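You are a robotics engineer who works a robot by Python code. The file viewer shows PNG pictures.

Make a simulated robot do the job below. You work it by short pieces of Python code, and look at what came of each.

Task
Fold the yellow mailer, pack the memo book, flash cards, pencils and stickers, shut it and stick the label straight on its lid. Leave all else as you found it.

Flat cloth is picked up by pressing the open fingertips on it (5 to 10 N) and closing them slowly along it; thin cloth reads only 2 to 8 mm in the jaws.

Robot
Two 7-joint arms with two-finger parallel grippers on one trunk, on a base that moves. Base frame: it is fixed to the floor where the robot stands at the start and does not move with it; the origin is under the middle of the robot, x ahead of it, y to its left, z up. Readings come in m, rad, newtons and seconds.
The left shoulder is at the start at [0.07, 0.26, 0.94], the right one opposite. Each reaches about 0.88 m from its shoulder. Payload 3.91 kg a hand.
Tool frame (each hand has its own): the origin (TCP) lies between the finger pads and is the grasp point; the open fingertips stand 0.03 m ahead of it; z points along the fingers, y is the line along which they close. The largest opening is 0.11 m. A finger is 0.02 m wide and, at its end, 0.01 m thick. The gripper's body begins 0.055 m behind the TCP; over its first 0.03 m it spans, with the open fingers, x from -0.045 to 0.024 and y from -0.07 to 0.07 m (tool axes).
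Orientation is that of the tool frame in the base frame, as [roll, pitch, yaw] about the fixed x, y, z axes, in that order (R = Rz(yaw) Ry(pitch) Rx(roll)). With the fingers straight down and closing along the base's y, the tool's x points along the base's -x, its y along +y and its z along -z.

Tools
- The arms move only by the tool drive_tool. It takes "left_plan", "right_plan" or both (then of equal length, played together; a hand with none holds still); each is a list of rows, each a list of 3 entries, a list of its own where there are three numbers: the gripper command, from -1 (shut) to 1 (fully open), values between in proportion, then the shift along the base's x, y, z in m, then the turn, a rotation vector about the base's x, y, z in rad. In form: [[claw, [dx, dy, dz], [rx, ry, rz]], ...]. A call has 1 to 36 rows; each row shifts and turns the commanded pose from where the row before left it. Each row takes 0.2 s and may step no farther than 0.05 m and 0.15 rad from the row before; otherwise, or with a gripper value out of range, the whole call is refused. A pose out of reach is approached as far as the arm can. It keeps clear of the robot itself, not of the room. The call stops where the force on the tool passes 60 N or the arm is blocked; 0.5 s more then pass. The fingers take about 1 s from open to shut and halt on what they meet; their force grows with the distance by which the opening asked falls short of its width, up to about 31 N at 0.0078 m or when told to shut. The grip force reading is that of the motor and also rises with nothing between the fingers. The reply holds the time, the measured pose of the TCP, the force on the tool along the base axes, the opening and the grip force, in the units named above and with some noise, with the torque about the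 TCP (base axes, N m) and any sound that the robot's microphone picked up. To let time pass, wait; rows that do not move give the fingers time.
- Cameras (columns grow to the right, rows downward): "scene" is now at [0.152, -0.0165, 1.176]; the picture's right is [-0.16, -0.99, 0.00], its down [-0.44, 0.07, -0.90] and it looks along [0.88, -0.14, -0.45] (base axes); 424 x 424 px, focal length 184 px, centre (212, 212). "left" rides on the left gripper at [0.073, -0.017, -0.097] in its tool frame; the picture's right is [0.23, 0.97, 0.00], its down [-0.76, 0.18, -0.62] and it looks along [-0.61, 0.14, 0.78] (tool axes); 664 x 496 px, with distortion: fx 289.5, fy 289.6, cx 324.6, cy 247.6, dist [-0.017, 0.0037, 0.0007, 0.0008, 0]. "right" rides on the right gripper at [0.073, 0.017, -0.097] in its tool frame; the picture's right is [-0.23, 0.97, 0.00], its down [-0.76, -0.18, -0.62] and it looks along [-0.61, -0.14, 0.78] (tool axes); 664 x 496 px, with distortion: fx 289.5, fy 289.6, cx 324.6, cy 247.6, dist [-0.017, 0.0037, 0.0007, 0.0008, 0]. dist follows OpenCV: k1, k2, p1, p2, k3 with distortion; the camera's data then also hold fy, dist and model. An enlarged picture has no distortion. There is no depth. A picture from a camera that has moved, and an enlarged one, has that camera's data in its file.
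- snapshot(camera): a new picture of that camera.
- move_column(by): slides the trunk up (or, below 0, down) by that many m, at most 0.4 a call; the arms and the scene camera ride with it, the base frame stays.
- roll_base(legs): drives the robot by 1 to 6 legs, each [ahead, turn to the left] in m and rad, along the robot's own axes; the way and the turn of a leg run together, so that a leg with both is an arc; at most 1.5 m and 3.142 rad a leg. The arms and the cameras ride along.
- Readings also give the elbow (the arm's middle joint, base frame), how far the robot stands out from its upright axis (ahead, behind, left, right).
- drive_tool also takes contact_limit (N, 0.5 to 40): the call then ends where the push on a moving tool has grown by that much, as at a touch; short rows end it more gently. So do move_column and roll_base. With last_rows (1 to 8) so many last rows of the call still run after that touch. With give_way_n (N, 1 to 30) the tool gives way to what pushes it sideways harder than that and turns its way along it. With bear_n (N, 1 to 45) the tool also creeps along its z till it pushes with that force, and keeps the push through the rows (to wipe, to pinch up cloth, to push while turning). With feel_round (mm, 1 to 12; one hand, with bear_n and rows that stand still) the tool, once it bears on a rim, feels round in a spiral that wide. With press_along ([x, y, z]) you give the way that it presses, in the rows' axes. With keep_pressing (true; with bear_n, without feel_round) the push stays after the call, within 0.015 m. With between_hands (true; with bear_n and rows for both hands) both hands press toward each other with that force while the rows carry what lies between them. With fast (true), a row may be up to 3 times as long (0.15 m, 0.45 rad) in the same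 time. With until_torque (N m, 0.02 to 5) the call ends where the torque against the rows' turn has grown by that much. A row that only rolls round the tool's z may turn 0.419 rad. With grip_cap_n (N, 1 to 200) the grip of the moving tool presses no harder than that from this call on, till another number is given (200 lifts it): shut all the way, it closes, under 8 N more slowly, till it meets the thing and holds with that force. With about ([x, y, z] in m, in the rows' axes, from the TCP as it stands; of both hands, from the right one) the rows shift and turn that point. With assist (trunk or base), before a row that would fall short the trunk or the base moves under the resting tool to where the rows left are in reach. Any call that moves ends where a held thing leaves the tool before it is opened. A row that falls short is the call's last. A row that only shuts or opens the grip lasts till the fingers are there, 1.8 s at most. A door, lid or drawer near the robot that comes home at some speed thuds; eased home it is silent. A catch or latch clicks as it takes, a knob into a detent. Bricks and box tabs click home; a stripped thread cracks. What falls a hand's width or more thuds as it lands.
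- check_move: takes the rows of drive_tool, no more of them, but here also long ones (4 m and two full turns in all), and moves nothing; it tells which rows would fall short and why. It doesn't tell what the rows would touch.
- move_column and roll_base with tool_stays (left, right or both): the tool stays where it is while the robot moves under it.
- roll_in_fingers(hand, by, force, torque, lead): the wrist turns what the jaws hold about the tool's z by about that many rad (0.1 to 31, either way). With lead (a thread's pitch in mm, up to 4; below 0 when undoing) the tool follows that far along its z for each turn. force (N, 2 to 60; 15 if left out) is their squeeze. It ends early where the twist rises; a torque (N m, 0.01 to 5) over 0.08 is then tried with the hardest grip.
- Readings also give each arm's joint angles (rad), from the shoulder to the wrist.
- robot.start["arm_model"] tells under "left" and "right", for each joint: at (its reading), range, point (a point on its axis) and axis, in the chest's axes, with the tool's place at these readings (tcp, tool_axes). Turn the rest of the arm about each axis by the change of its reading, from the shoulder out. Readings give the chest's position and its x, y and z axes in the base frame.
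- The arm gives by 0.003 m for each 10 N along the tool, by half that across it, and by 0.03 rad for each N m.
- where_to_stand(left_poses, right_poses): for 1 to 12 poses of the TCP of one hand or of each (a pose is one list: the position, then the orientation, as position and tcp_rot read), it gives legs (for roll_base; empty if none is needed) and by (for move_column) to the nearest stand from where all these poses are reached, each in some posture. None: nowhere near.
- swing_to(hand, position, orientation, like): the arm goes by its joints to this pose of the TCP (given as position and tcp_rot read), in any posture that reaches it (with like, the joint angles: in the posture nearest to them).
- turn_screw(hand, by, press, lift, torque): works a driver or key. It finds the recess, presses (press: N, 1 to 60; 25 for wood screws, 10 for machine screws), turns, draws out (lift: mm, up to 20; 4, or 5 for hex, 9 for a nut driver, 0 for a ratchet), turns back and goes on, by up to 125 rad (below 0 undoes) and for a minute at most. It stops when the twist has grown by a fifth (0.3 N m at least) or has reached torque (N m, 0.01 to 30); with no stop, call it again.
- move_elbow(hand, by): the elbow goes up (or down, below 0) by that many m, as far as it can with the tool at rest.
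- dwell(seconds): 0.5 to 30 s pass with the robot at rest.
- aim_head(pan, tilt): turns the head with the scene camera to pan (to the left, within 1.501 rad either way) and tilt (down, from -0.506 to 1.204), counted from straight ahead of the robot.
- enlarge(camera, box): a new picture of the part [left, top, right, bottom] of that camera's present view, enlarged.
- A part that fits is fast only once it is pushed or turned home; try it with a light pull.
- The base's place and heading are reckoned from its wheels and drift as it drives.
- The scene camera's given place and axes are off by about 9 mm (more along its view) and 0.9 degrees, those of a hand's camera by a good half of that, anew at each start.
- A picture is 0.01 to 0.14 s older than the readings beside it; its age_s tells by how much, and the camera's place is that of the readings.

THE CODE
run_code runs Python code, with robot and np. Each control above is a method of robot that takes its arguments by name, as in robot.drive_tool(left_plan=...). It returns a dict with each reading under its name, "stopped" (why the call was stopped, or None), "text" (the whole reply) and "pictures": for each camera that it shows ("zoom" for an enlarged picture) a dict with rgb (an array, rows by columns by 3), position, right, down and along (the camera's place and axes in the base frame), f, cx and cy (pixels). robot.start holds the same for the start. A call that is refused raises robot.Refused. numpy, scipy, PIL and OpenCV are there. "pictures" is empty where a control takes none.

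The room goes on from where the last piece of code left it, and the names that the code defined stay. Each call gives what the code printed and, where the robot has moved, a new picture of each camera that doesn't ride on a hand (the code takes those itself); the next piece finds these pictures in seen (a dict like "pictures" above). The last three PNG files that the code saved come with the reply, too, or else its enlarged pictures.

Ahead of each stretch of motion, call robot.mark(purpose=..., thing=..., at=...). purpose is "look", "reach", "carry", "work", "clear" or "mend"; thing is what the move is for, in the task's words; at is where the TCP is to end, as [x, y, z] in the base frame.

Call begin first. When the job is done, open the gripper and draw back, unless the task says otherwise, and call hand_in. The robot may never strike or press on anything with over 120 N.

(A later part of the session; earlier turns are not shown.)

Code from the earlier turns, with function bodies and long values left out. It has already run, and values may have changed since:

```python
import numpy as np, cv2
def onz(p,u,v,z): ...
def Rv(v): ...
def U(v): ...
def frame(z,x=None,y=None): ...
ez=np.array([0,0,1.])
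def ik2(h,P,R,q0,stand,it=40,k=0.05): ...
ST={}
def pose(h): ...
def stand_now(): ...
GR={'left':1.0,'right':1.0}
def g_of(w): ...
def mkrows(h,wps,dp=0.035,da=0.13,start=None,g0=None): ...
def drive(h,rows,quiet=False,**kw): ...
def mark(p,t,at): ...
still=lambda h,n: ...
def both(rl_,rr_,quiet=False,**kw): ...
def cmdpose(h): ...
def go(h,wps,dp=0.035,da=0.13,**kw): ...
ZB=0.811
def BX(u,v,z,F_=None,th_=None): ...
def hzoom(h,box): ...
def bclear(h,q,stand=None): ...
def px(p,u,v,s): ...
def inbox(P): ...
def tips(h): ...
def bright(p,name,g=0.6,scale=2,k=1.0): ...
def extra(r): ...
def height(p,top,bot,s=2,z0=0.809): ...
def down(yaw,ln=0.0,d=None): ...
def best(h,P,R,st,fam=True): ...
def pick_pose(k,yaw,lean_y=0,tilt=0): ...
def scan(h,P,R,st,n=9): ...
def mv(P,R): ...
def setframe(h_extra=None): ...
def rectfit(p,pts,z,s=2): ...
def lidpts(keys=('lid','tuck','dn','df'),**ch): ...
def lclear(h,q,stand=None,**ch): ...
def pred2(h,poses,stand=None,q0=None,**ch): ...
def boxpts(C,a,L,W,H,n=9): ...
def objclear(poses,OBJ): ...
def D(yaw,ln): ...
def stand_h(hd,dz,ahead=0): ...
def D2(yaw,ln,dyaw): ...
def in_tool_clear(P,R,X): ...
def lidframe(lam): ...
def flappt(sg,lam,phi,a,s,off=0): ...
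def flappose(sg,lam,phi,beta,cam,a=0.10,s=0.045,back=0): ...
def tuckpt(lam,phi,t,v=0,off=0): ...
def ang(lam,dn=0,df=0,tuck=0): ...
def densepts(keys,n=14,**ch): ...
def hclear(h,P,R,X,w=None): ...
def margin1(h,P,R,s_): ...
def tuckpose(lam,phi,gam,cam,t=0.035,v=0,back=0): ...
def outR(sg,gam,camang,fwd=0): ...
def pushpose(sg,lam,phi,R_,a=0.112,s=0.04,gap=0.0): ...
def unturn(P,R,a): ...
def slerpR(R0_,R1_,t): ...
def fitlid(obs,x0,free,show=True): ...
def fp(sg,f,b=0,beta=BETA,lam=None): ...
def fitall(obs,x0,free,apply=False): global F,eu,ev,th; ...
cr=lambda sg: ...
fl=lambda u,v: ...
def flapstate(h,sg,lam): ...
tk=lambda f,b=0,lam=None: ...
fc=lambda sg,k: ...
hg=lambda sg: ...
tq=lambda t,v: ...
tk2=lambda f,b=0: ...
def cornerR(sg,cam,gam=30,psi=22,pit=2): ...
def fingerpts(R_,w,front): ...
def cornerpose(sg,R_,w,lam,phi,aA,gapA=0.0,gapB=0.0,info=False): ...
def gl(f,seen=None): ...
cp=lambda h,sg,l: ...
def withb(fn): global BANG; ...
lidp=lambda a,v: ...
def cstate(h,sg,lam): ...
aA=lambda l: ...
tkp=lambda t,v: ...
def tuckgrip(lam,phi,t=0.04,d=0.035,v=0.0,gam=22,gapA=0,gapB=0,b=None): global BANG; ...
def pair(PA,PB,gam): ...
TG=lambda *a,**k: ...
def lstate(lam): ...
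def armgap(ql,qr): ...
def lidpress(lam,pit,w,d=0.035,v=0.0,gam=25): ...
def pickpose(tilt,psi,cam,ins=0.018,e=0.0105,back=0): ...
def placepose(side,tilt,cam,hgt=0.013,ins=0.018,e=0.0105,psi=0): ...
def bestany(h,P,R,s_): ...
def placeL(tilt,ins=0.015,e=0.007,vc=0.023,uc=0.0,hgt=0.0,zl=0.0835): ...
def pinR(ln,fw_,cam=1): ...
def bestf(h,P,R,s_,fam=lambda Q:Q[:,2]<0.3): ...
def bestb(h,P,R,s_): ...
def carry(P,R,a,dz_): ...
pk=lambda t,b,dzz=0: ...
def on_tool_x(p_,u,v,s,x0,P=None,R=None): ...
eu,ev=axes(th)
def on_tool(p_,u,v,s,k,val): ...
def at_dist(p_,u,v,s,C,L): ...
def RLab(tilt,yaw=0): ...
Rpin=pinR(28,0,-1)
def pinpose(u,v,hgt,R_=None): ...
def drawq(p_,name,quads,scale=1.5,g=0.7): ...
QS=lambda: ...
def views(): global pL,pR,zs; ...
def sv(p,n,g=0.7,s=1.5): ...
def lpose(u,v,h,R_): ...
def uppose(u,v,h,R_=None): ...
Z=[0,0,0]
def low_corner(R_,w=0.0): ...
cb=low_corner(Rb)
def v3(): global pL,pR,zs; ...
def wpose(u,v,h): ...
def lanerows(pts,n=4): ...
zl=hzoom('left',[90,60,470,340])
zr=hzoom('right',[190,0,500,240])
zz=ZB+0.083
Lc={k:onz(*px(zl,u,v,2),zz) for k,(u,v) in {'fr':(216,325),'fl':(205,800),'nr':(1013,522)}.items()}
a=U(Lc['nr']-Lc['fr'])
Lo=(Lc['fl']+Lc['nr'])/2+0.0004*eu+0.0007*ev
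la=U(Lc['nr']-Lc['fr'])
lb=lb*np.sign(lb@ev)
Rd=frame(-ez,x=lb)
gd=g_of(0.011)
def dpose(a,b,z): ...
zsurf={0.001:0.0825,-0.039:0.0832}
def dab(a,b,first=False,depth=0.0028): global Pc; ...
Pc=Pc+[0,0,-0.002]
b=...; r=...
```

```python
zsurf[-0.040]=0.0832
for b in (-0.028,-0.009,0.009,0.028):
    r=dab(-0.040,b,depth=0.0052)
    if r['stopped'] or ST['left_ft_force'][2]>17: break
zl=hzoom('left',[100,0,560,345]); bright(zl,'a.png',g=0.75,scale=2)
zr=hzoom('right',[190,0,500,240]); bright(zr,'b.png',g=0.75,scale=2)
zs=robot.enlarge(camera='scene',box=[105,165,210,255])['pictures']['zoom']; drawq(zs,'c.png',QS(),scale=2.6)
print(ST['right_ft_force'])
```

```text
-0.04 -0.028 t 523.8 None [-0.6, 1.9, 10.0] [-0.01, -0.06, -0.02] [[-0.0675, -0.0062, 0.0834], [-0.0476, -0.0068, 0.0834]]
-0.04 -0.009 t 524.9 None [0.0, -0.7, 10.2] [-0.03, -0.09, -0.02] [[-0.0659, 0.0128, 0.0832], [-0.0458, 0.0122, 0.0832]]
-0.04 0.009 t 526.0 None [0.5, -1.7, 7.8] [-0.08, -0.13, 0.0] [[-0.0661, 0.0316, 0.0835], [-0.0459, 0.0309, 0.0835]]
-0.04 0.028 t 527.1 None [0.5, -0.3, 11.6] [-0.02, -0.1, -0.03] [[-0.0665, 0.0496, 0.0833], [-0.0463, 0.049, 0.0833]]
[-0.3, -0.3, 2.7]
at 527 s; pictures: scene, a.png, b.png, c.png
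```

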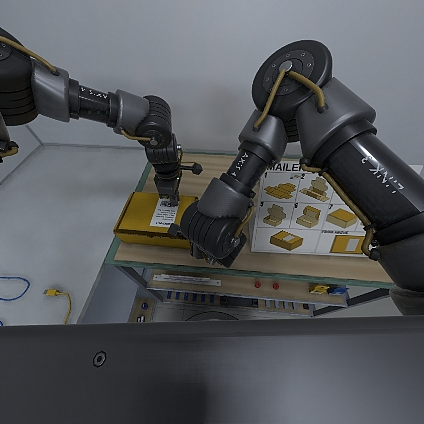

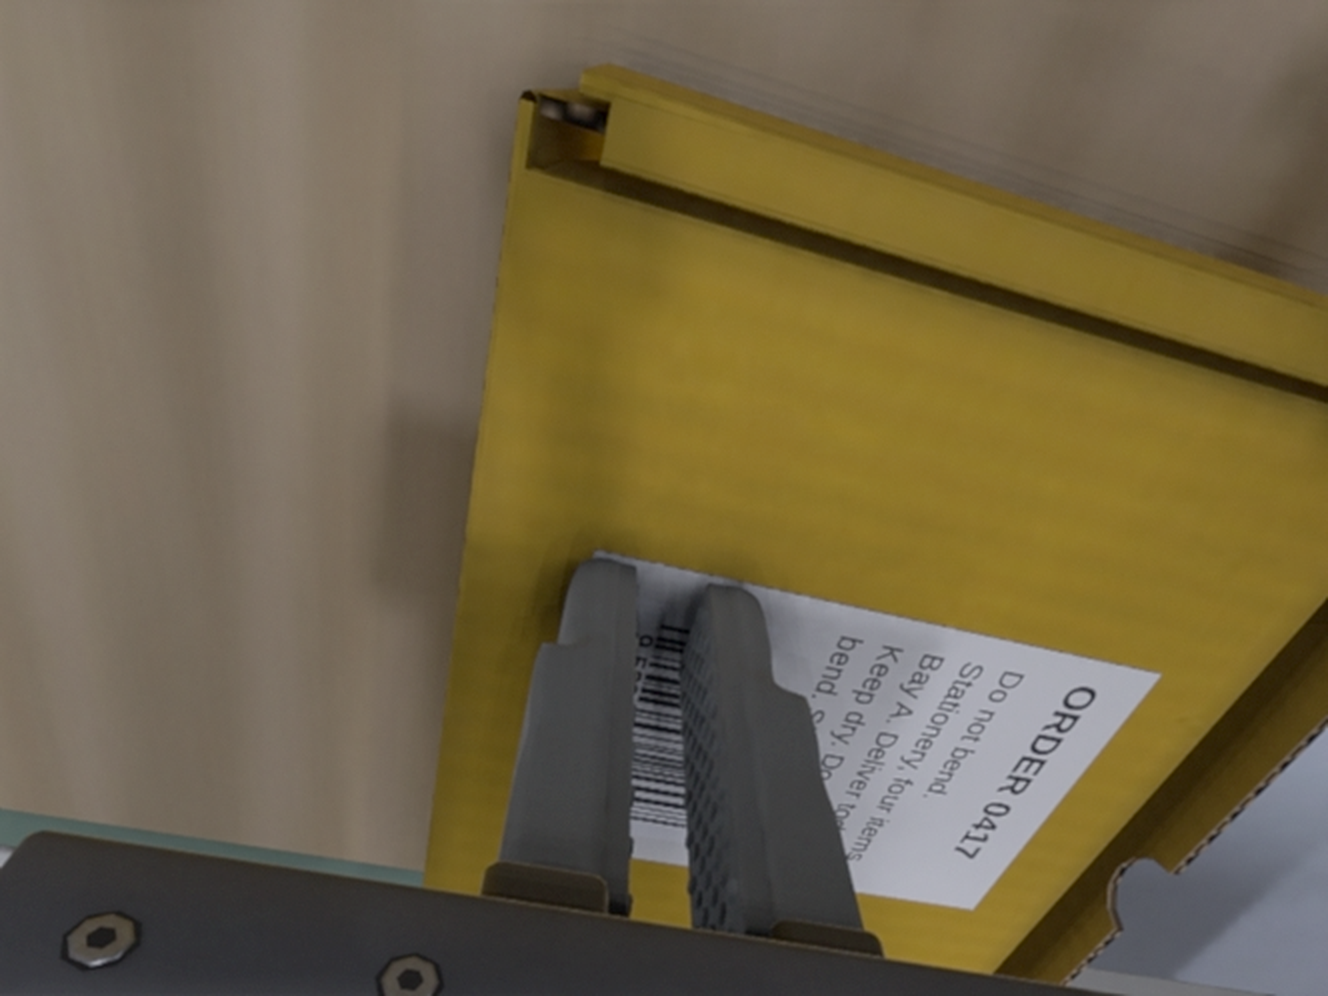

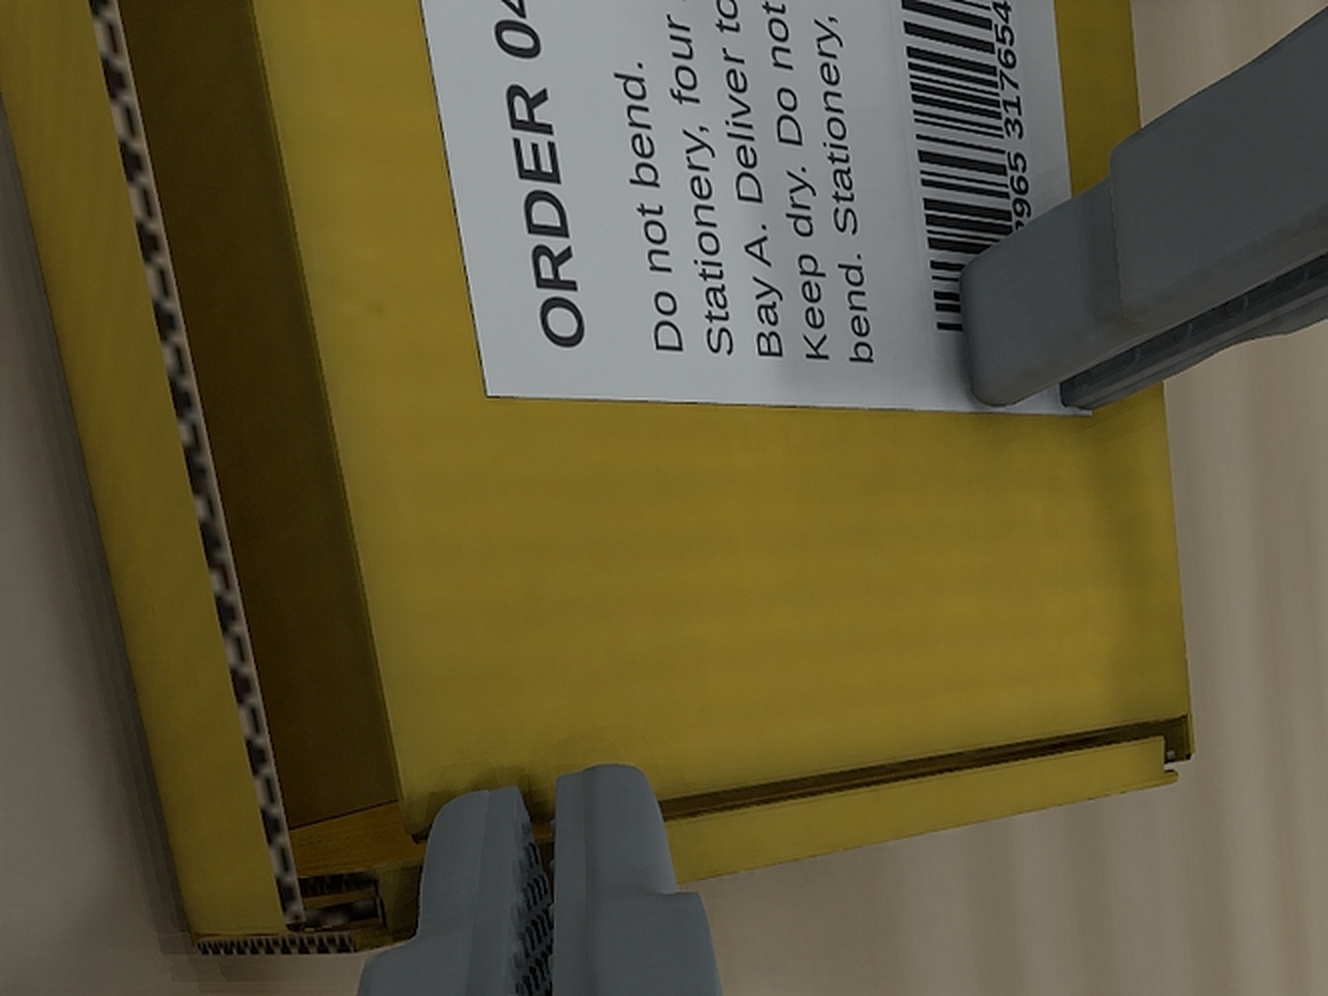

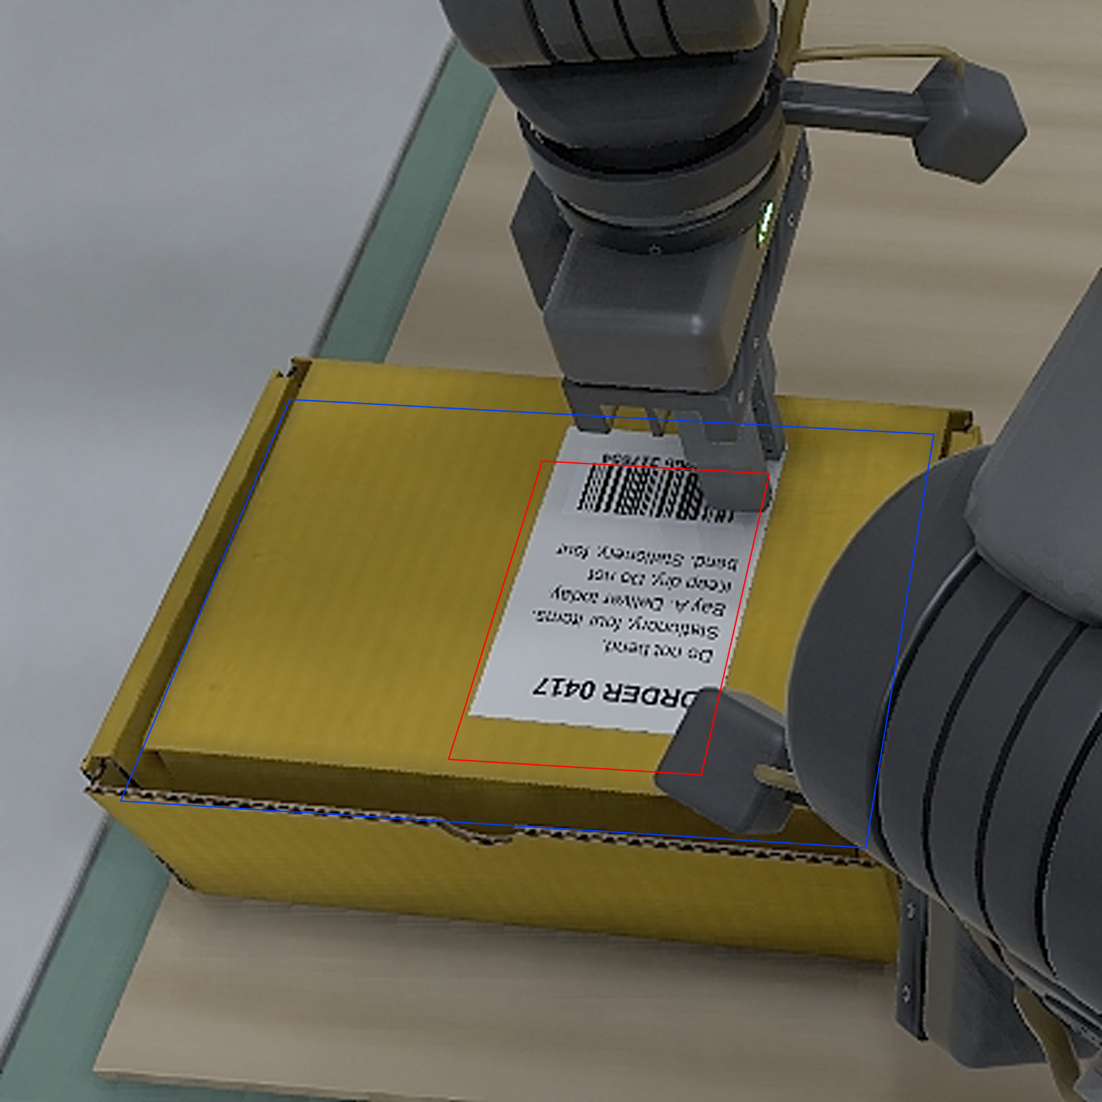

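```python
P_,R_=pose('right'); print('right corner',inbox(P_+R_@cb).round(4))
for k,(u,v,z) in {'back1':(521,96,.083),'back2':(466,540,.083),'back3':(427,880,.083),'bridge back in':(603,165,.086),'bridge back out':(612,68,.086),'bridge in':(1327,378,.086),'bridge out':(1327,297,.086),'outer end':(581,75,.086)}.items(): print(k,inbox(onz(*px(zl,u,v,2),ZB+z)).round(4))
z2=hzoom('left',[440,60,660,225]); bright(z2,'a.png',g=0.75,scale=1.6)
print(ST['right_ft_force'])
```

```text
right corner [0.0596 0.1207 0.0853]
back1 [-0.0889  0.12    0.083 ]
back2 [-0.0914  0.0564  0.083 ]
back3 [-0.0944 -0.0364  0.083 ]
bridge back in [-0.0773  0.1153  0.086 ]
bridge back out [-0.0779  0.1252  0.086 ]
bridge in [0.0331 0.1116 0.086 ]
bridge out [0.0253 0.1212 0.086 ]
outer end [-0.0816  0.1238  0.086 ]
[-0.3, -0.3, 2.7]
at 527 s; pictures: a.png
```

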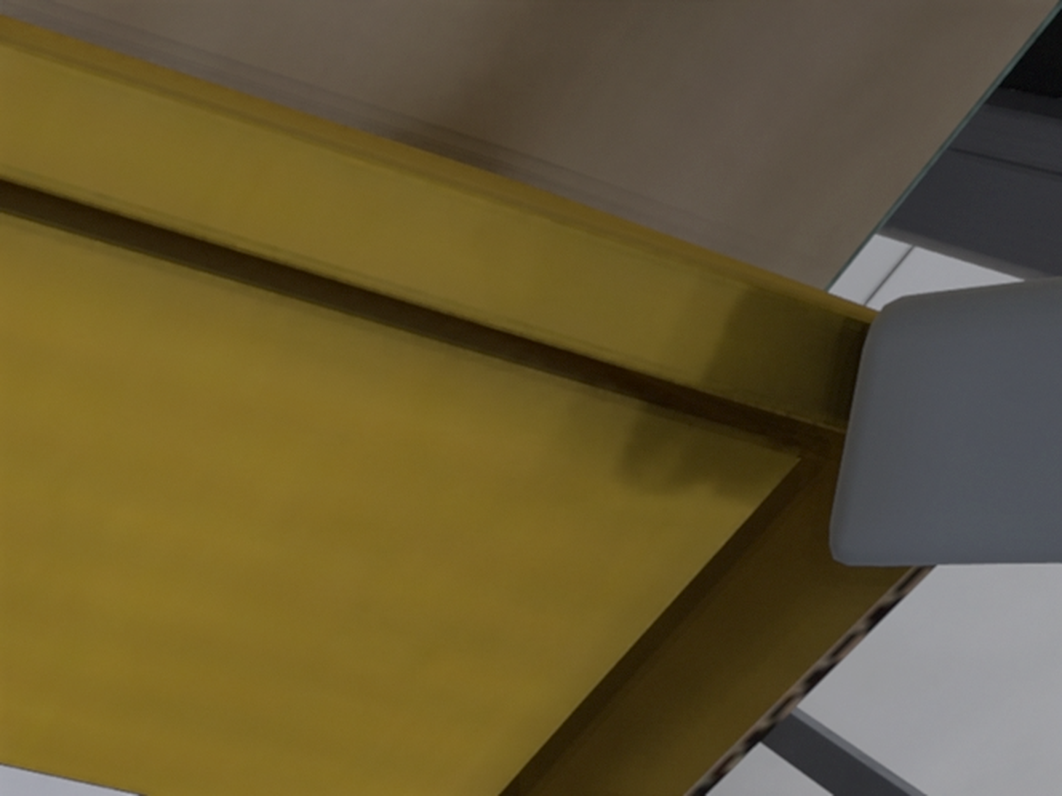

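```python
VP=0.075
ub=-0.0907
Pl0=Pc.copy(); 
def lp(u,v,z): return BX(u,v,z+0.030)
wl=[(np.r_[Pl0[:2],ZB+0.030+0.091],Rd,gd,1),(lp(ub-0.007-0.0155,VP,0.091),Rd,gd,3),(lp(ub-0.007-0.0155,VP,0.072),Rd,gd,2)]
rl=mkrows('left',wl,start=(Pl0,Rd))
Pr,Rr=pose('right')
rr=[[GR['right'],[0,0,0.0035],Z],[GR['right'],list(map(float,-0.005*ev)),Z],[GR['right'],[0,0,-0.001],Z]]
t=both(rl,rr,check=True)
if 'every row' in t:
    mark('mend','yellow mailer',wl[-1][0])
    r=both(rl,rr); extra(r); print(tips('left'))
    r=drive('right',still('right',5),bear_n=14,press_along=[0,0,-1],keep_pressing=True); extra(r)
    P_,R_=pose('right'); print('right corner',inbox(P_+R_@cb).round(4))
v3()
```

```text
check both 6 every row is in reach
t=529.4 stopped=None
 left p=[0.7656 0.151  0.9137] e=[ 3.14   0.004 -1.647] F=[-0.3, 0.1, 0.6] T=[0.01, -0.02, -0.03] open=0.0111 gf=0.1
   q=[ 1.83  0.04 -2.21  1.37 -1.    0.37 -1.92] elbow=[0.61 0.31 1.28]
 right p=[0.5796 0.1131 0.9256] e=[ 2.429 -0.386  1.843] F=[-0.8, -1.0, 3.2] T=[-0.01, -0.04, -0.04] open=0.0031 gf=0.0
   q=[ 1.82 -0.29 -2.12  2.26 -1.2  -0.95 -0.65] elbow=[ 0.61 -0.07  1.28]
 chest z 1.204 base [0.1869, 0.0383, 0.043] | left joints allow a turn about the tool's z of: [1.222, -5.061] | right joints allow a turn about the tool's z of: [3.665, -2.269] | stops so far: 1, the hardest at 74 N
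['stops so far: 1, the hardest at 74 N']
[array([-0.124 ,  0.0753,  0.0727]), array([-0.1039,  0.0747,  0.0727])]
t=530.5 stopped=None
 right p=[0.579  0.1136 0.9238] e=[ 2.422 -0.387  1.842] F=[-0.3, -1.2, 11.3] T=[0.03, -0.12, -0.04] open=0.0020 gf=0.1
   q=[ 1.81 -0.29 -2.13  2.26 -1.2  -0.96 -0.64] elbow=[ 0.61 -0.07  1.27]
 chest z 1.203 base [0.1869, 0.0383, 0.043] | right joints allow a turn about the tool's z of: [3.665, -2.269] | stops so far: 1, the hardest at 74 N
['right_still pressing with: 14', 'stops so far: 1, the hardest at 74 N']
right corner [0.0592 0.1139 0.0847]
at 531 s; pictures: scene, a.png, b.png, c.png
```

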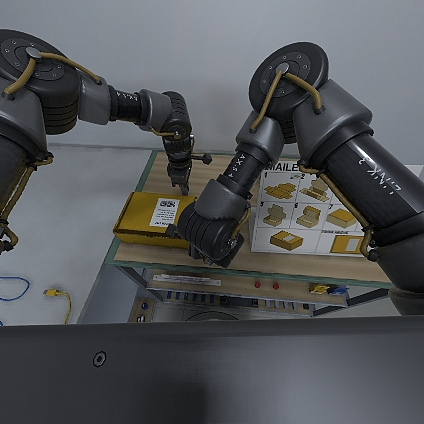

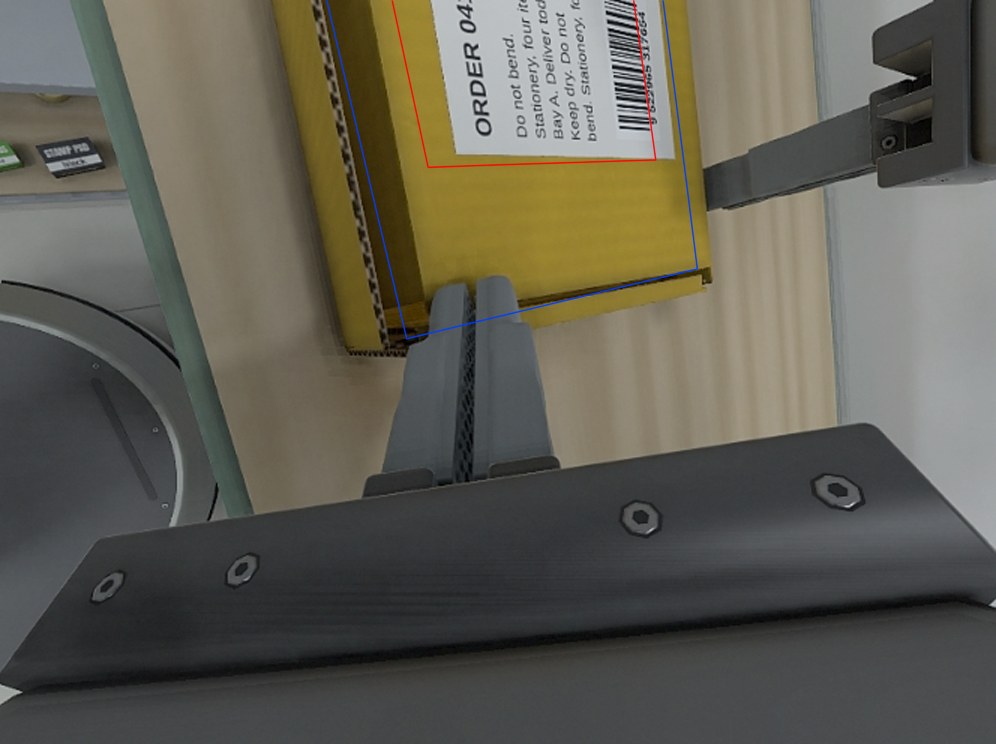

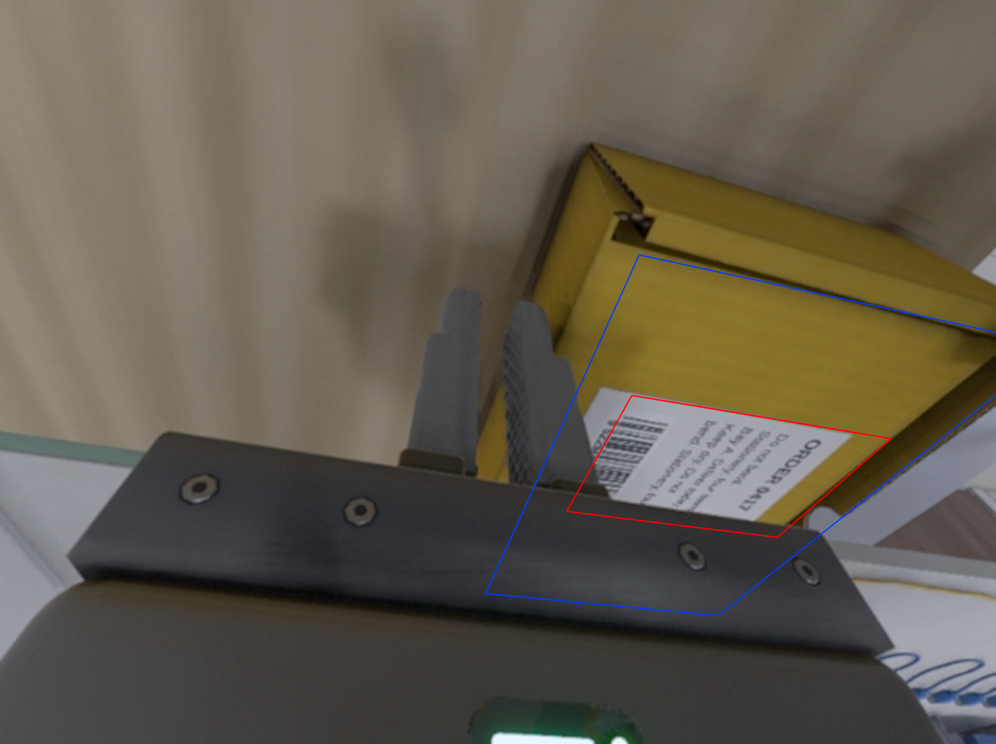

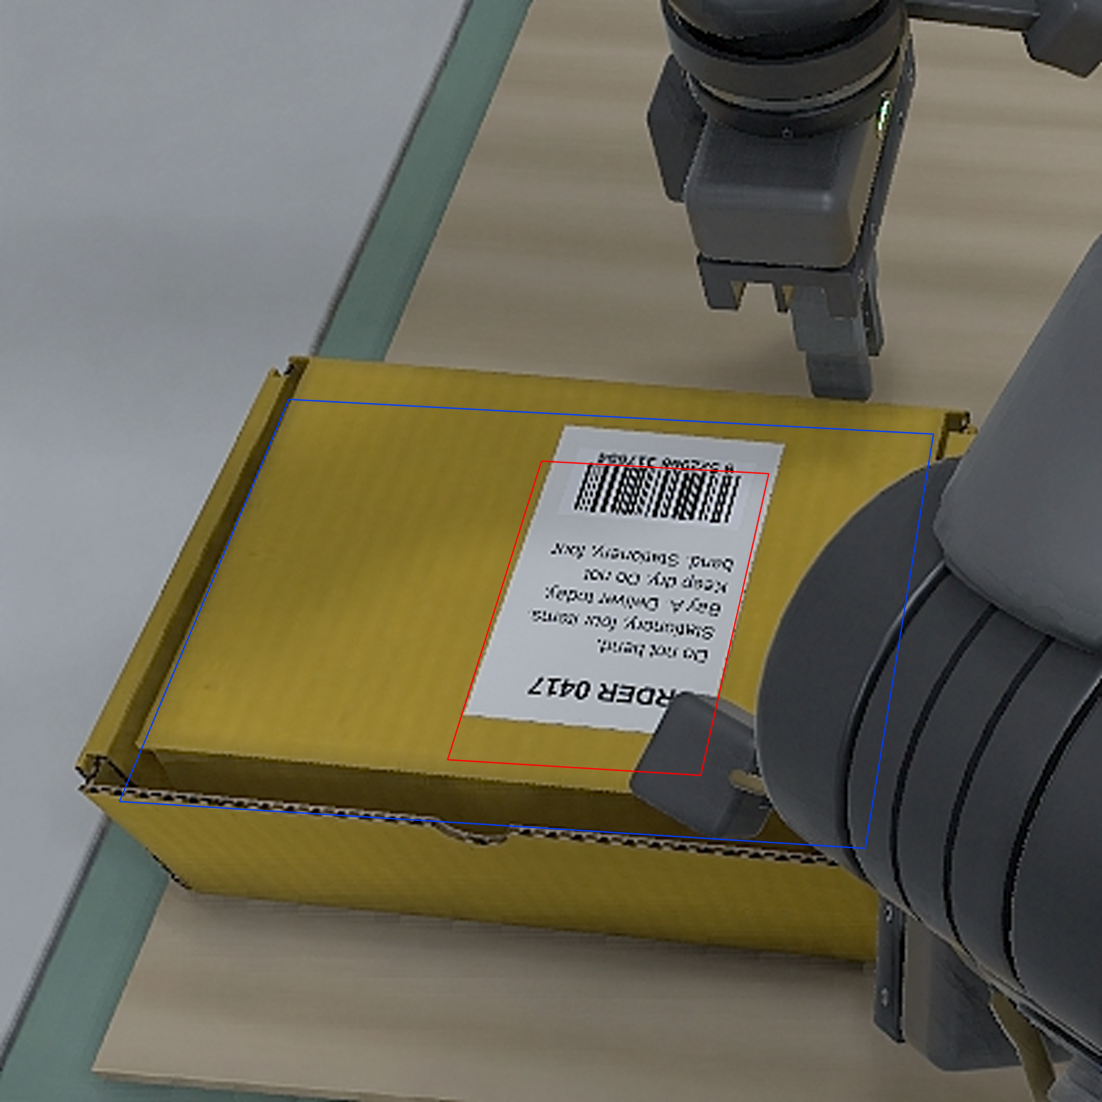

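```python
P_,R_=pose('left'); mark('mend','yellow mailer rear wall',P_+0.019*la)
rows=[[gd,list(map(float,0.0032*la)),Z]]*6
r=drive('left',rows,contact_limit=7); extra(r); print(tips('left'),ST['right_ft_force'])
v3()
```

```text
t=532.5 stopped=stopped in row 6 (left hand): the force on the tool changed by as much as was asked; the commanded pose now lies on the row's line, as far along as the tool got
 left p=[0.7497 0.1525 0.9159] e=[-3.14   0.004 -1.644] F=[2.1, -0.1, 1.0] T=[0.0, -0.07, 0.0] open=0.0106 gf=0.1
   q=[ 1.84  0.07 -2.19  1.45 -1.    0.33 -1.87] elbow=[0.61 0.32 1.29]
 chest z 1.203 base [0.1869, 0.0383, 0.043] | left joints allow a turn about the tool's z of: [1.222, -5.061] | stops so far: 1, the hardest at 74 N | stopped in row 6 (left hand): the force on the tool changed by as much as was asked; the commanded pose now lies on the row's line, as far along as the tool got
['right_still pressing with: 14', 'stops so far: 1, the hardest at 74 N']
[array([-0.1079,  0.0745,  0.0749]), array([-0.0883,  0.0739,  0.0749])] [-2.5, -1.8, 13.2]
at 533 s; pictures: scene, a.png, b.png, c.png
```

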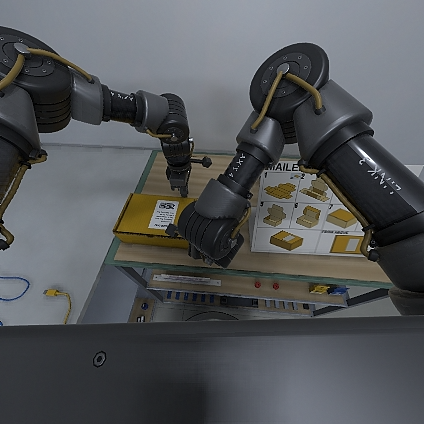

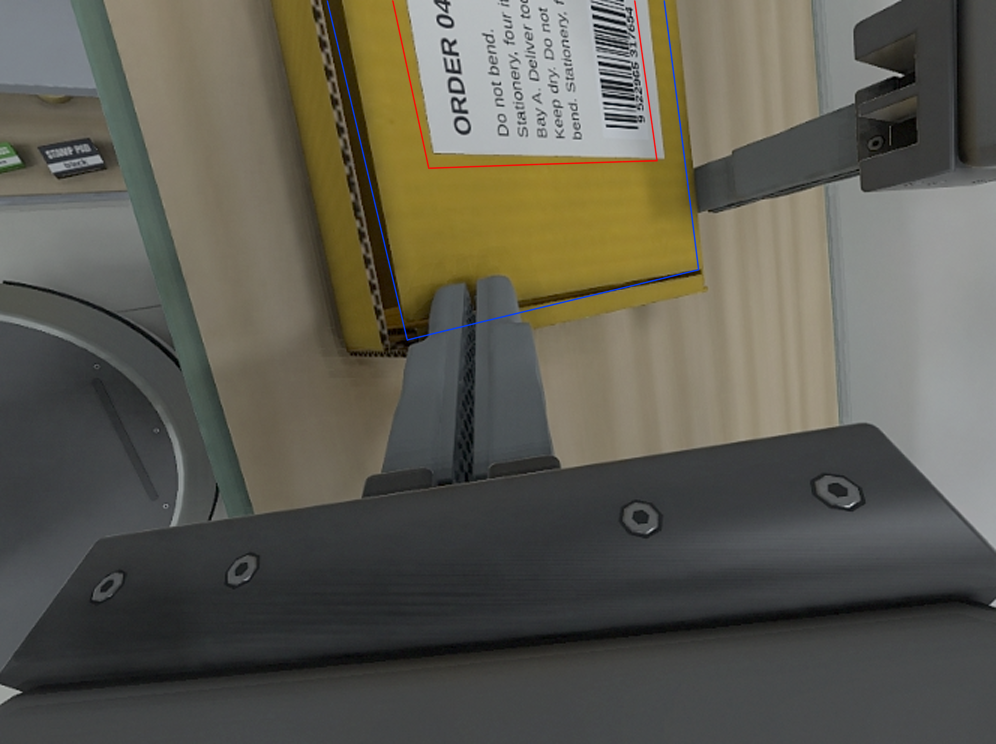

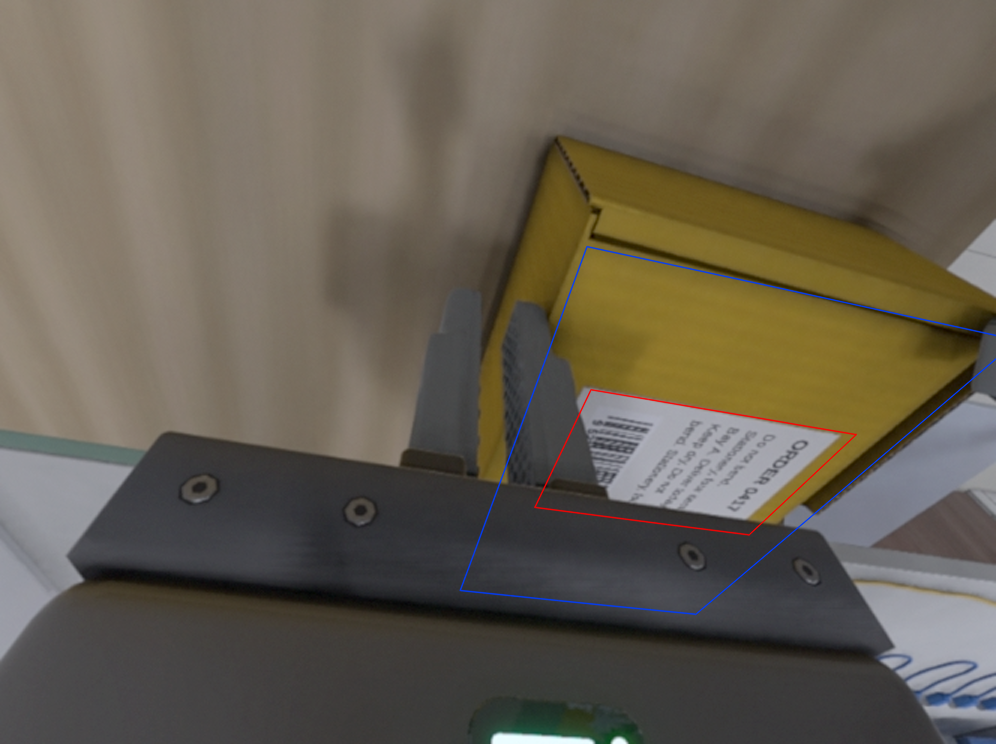

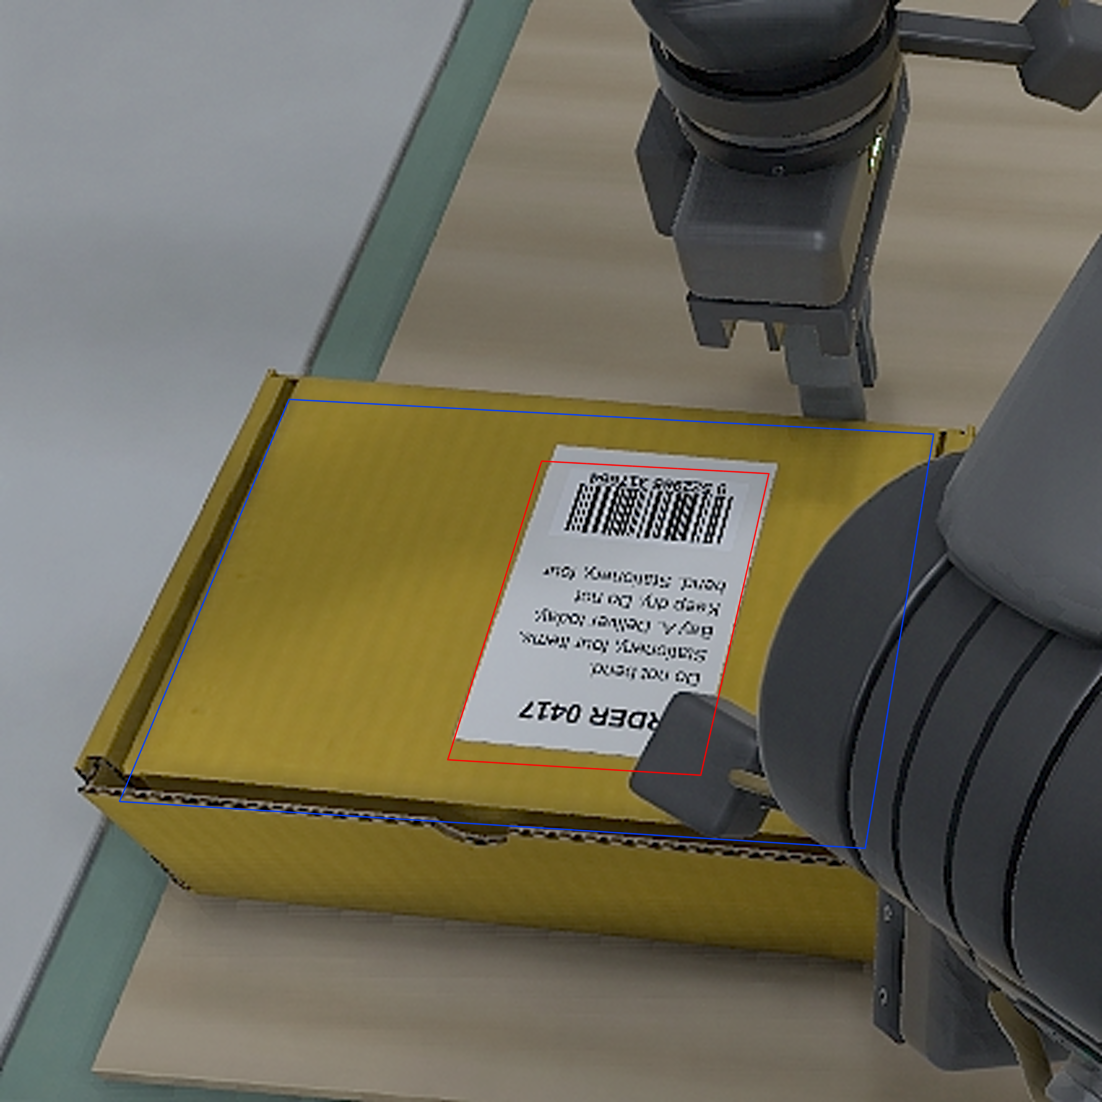

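```python
P_,R_=pose('left'); Pe=P_-0.008*la+[0,0,0.045]
mark('clear','yellow mailer',Pe)
r=go('left',[(P_-0.005*la+[0,0,0.004],Rd,gd,1),(Pe,Rd,gd,2)]); extra(r)
zl=hzoom('left',[300,60,660,330]); bright(zl,'a.png',g=0.75,scale=2)
zr=hzoom('right',[190,0,500,240]); bright(zr,'b.png',g=0.75,scale=2)
zs=robot.enlarge(camera='scene',box=[105,165,210,255])['pictures']['zoom']; drawq(zs,'c.png',QS(),scale=2.6)
```

```text
t=534.2 stopped=None
 left p=[0.7577 0.1503 0.9607] e=[ 3.14   0.003 -1.647] F=[-0.2, -0.2, 0.2] T=[0.01, 0.0, 0.02] open=0.0109 gf=0.1
   q=[ 1.91  0.07 -2.17  1.43 -1.05  0.42 -1.89] elbow=[0.61 0.32 1.31]
 chest z 1.203 base [0.1869, 0.0383, 0.043] | left joints allow a turn about the tool's z of: [1.222, -5.061] | stops so far: 1, the hardest at 74 N
['right_still pressing with: 14', 'stops so far: 1, the hardest at 74 N']
at 534 s; pictures: scene, a.png, b.png, c.png
```

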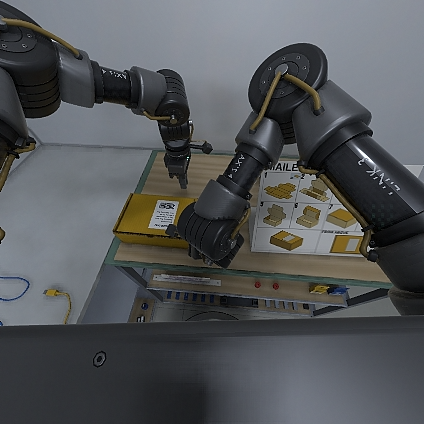

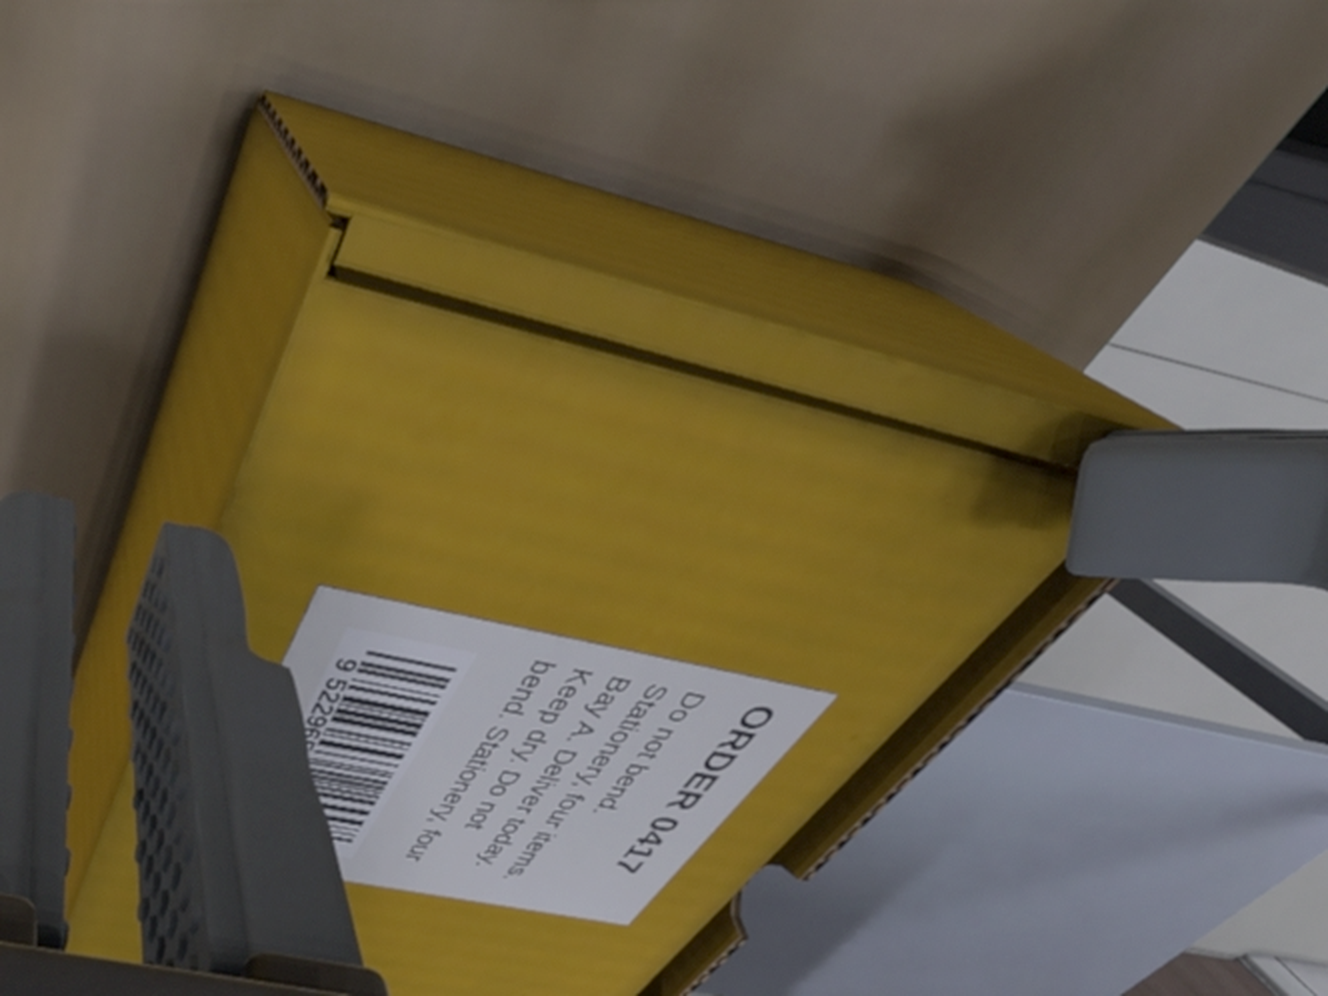

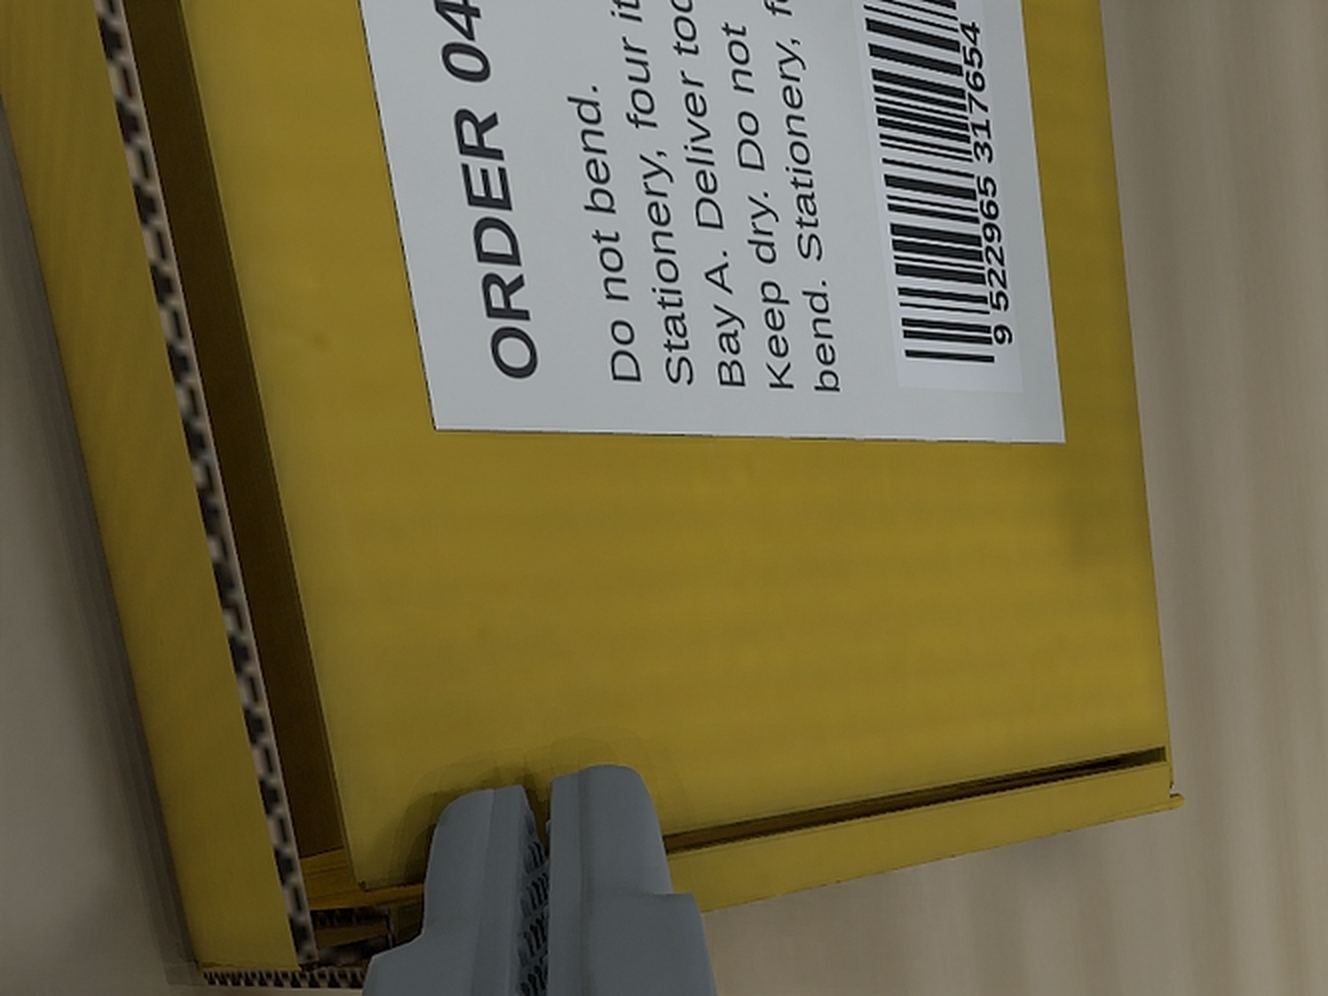

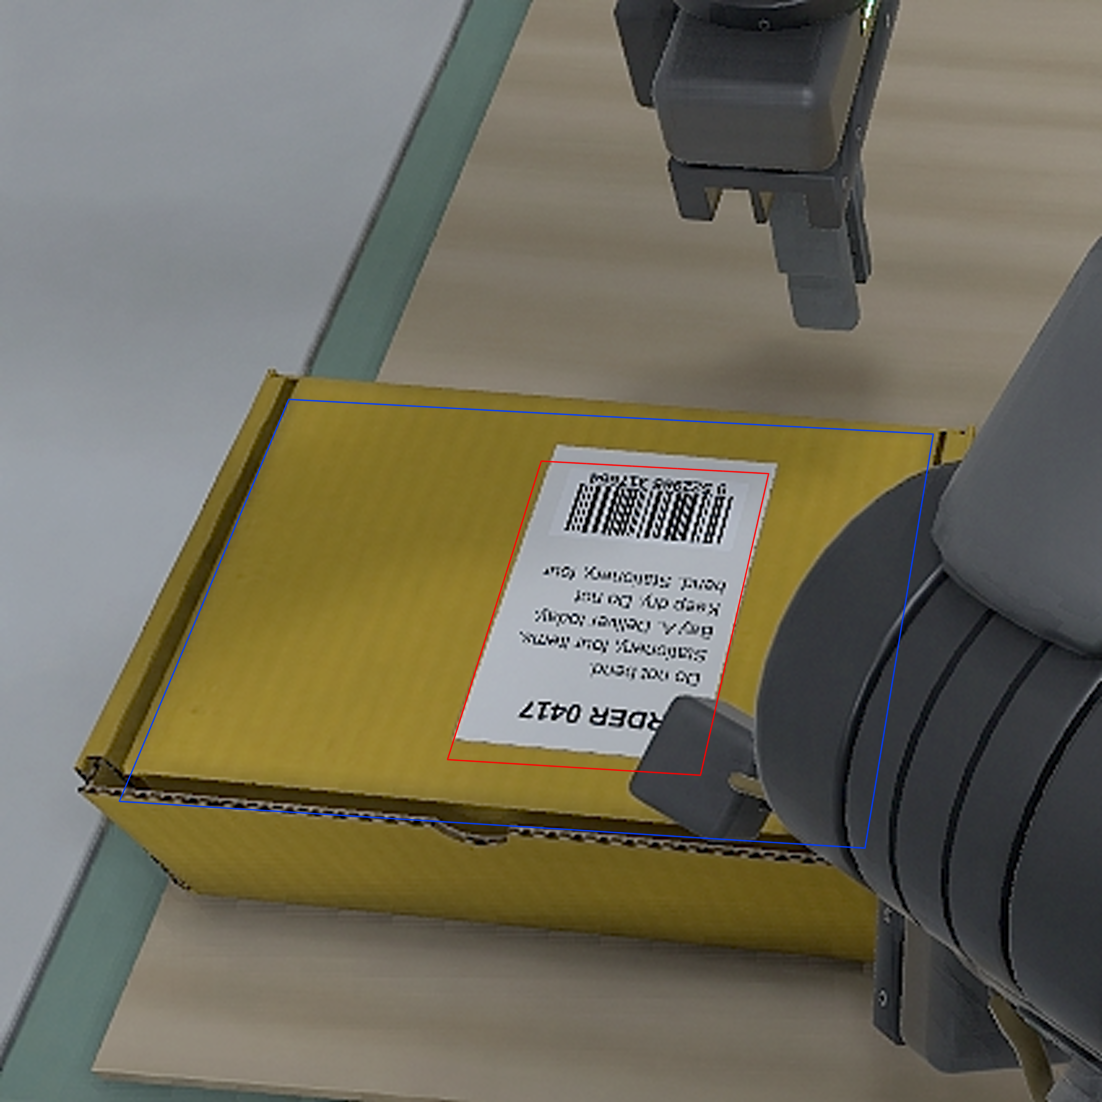

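```python
Pr,Rr=cmdpose('right'); Pl,Rl=pose('left')
PrE=Pr+np.array([-0.03,-0.075,0.14]); RrE=slerpR(Rr,Rpin,0.35)
PlE=np.array([0.63,0.32,1.08])
rr=mkrows('right',[(Pr+[0,0,0.02],Rr,None,1),(PrE,RrE,1.0,6)],start=(Pr,Rr))
rl=mkrows('left',[(PlE,Rl,1.0,7)],start=(Pl,Rl),dp=0.04)
print(len(rr),len(rl))
qL=np.array(ST['left_joint angles']); qR=np.array(ST['right_joint angles']); A_=(Pl,Rl); B_=(Pr,Rr)
for a,b in zip(rl,rr):
    A_=(A_[0]+a[1],Rv(np.array(a[2]))@A_[1]); B_=(B_[0]+b[1],Rv(np.array(b[2]))@B_[1])
    qL,e1,_,_=ik2('left',*A_,qL,stand_now(),it=30,k=0.01); qR,e2,_,_=ik2('right',*B_,qR,stand_now(),it=30,k=0.01)
    print(armgap(qL,qR)[0],bclear('right',qR,stand_now())[0],round(e1,4),round(e2,4))
t=both(rl,rr,check=True)
```

```text
7 7
0.106 0.129 0.0 0.0
0.12 0.149 0.0 0.0
0.129 0.148 0.0 0.0
0.137 0.146 0.0 0.0
0.147 0.145 0.0 0.0
0.148 0.145 0.0 0.0084
0.157 0.145 0.0 0.0171
check both 7 right hand would fall short: row 6, 7 (row 6: joint 4 at its end (1 is at the shoulder); short by 0.007 m and 0.017 rad; the last pose is in reach with the trunk moved by -0.1 m; with assist the robot looks for a place from which the rows are in reach)
at 534 s; pictures: scene
```

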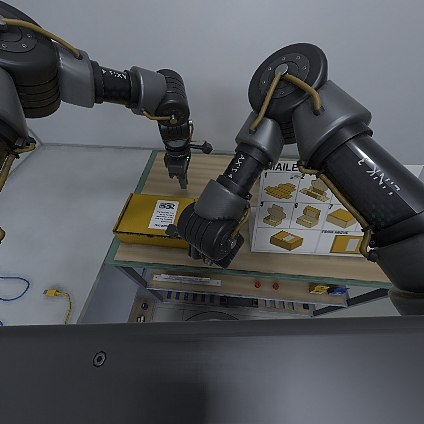

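```python
PrE=np.array([0.565,0.025,1.075]); RrE=slerpR(Rr,Rpin,0.8)
rr=mkrows('right',[(Pr+[0,0,0.02],Rr,None,1),(PrE,RrE,1.0,6)],start=(Pr,Rr))
qL=np.array(ST['left_joint angles']); qR=np.array(ST['right_joint angles']); A_=(Pl,Rl); B_=(Pr,Rr); m=[]
for a,b in zip(rl,rr):
    A_=(A_[0]+a[1],Rv(np.array(a[2]))@A_[1]); B_=(B_[0]+b[1],Rv(np.array(b[2]))@B_[1])
    qL,e1,_,_=ik2('left',*A_,qL,stand_now(),it=30,k=0.01); qR,e2,_,_=ik2('right',*B_,qR,stand_now(),it=30,k=0.01)
    m.append((armgap(qL,qR)[0],bclear('right',qR,stand_now())[0]))
print(m); t=both(rl,rr,check=True)
if 'every row' in t and np.min(m)>0.06:
    mark('clear','yellow mailer',PrE)
    r=both(rl,rr); extra(r)
zl=hzoom('left',[120,0,620,330]); bright(zl,'a.png',g=0.75,scale=2)
zs=robot.enlarge(camera='scene',box=[105,170,210,260])['pictures']['zoom']; bright(zs,'c.png',g=0.75,scale=2.8)
zw=robot.enlarge(camera='scene',box=[80,100,424,330])['pictures']['zoom']; bright(zw,'b.png',g=0.75,scale=2.6)
```

```text
[(0.106, 0.129), (0.117, 0.144), (0.119, 0.139), (0.125, 0.131), (0.125, 0.124), (0.138, 0.119), (0.161, 0.117)]
check both 7 every row is in reach
t=536.9 stopped=None
 left p=[0.6312 0.3205 1.0802] e=[ 3.138 -0.004 -1.65 ] F=[-0.3, 0.0, -0.2] T=[-0.02, -0.03, 0.02] open=0.1101 gf=0.0
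   q=[ 2.29  0.62 -2.13  2.09 -1.19  0.44 -1.87] elbow=[0.49 0.51 1.4 ]
 right p=[0.5659 0.0262 1.0756] e=[ 3.002 -0.488  1.597] F=[0.5, -0.4, 0.6] T=[0.01, -0.02, 0.01] open=0.1101 gf=0.1
   q=[ 2.06  0.38 -1.72  2.4  -0.9  -0.04 -1.  ] elbow=[ 0.6  -0.32  1.37]
 chest z 1.204 base [0.1869, 0.0383, 0.043] | left joints allow a turn about the tool's z of: [1.047, -4.887] | right joints allow a turn about the tool's z of: [4.014, -1.92] | stops so far: 1, the hardest at 74 N
['stops so far: 1, the hardest at 74 N']
at 537 s; pictures: scene, a.png, c.png, b.png
```

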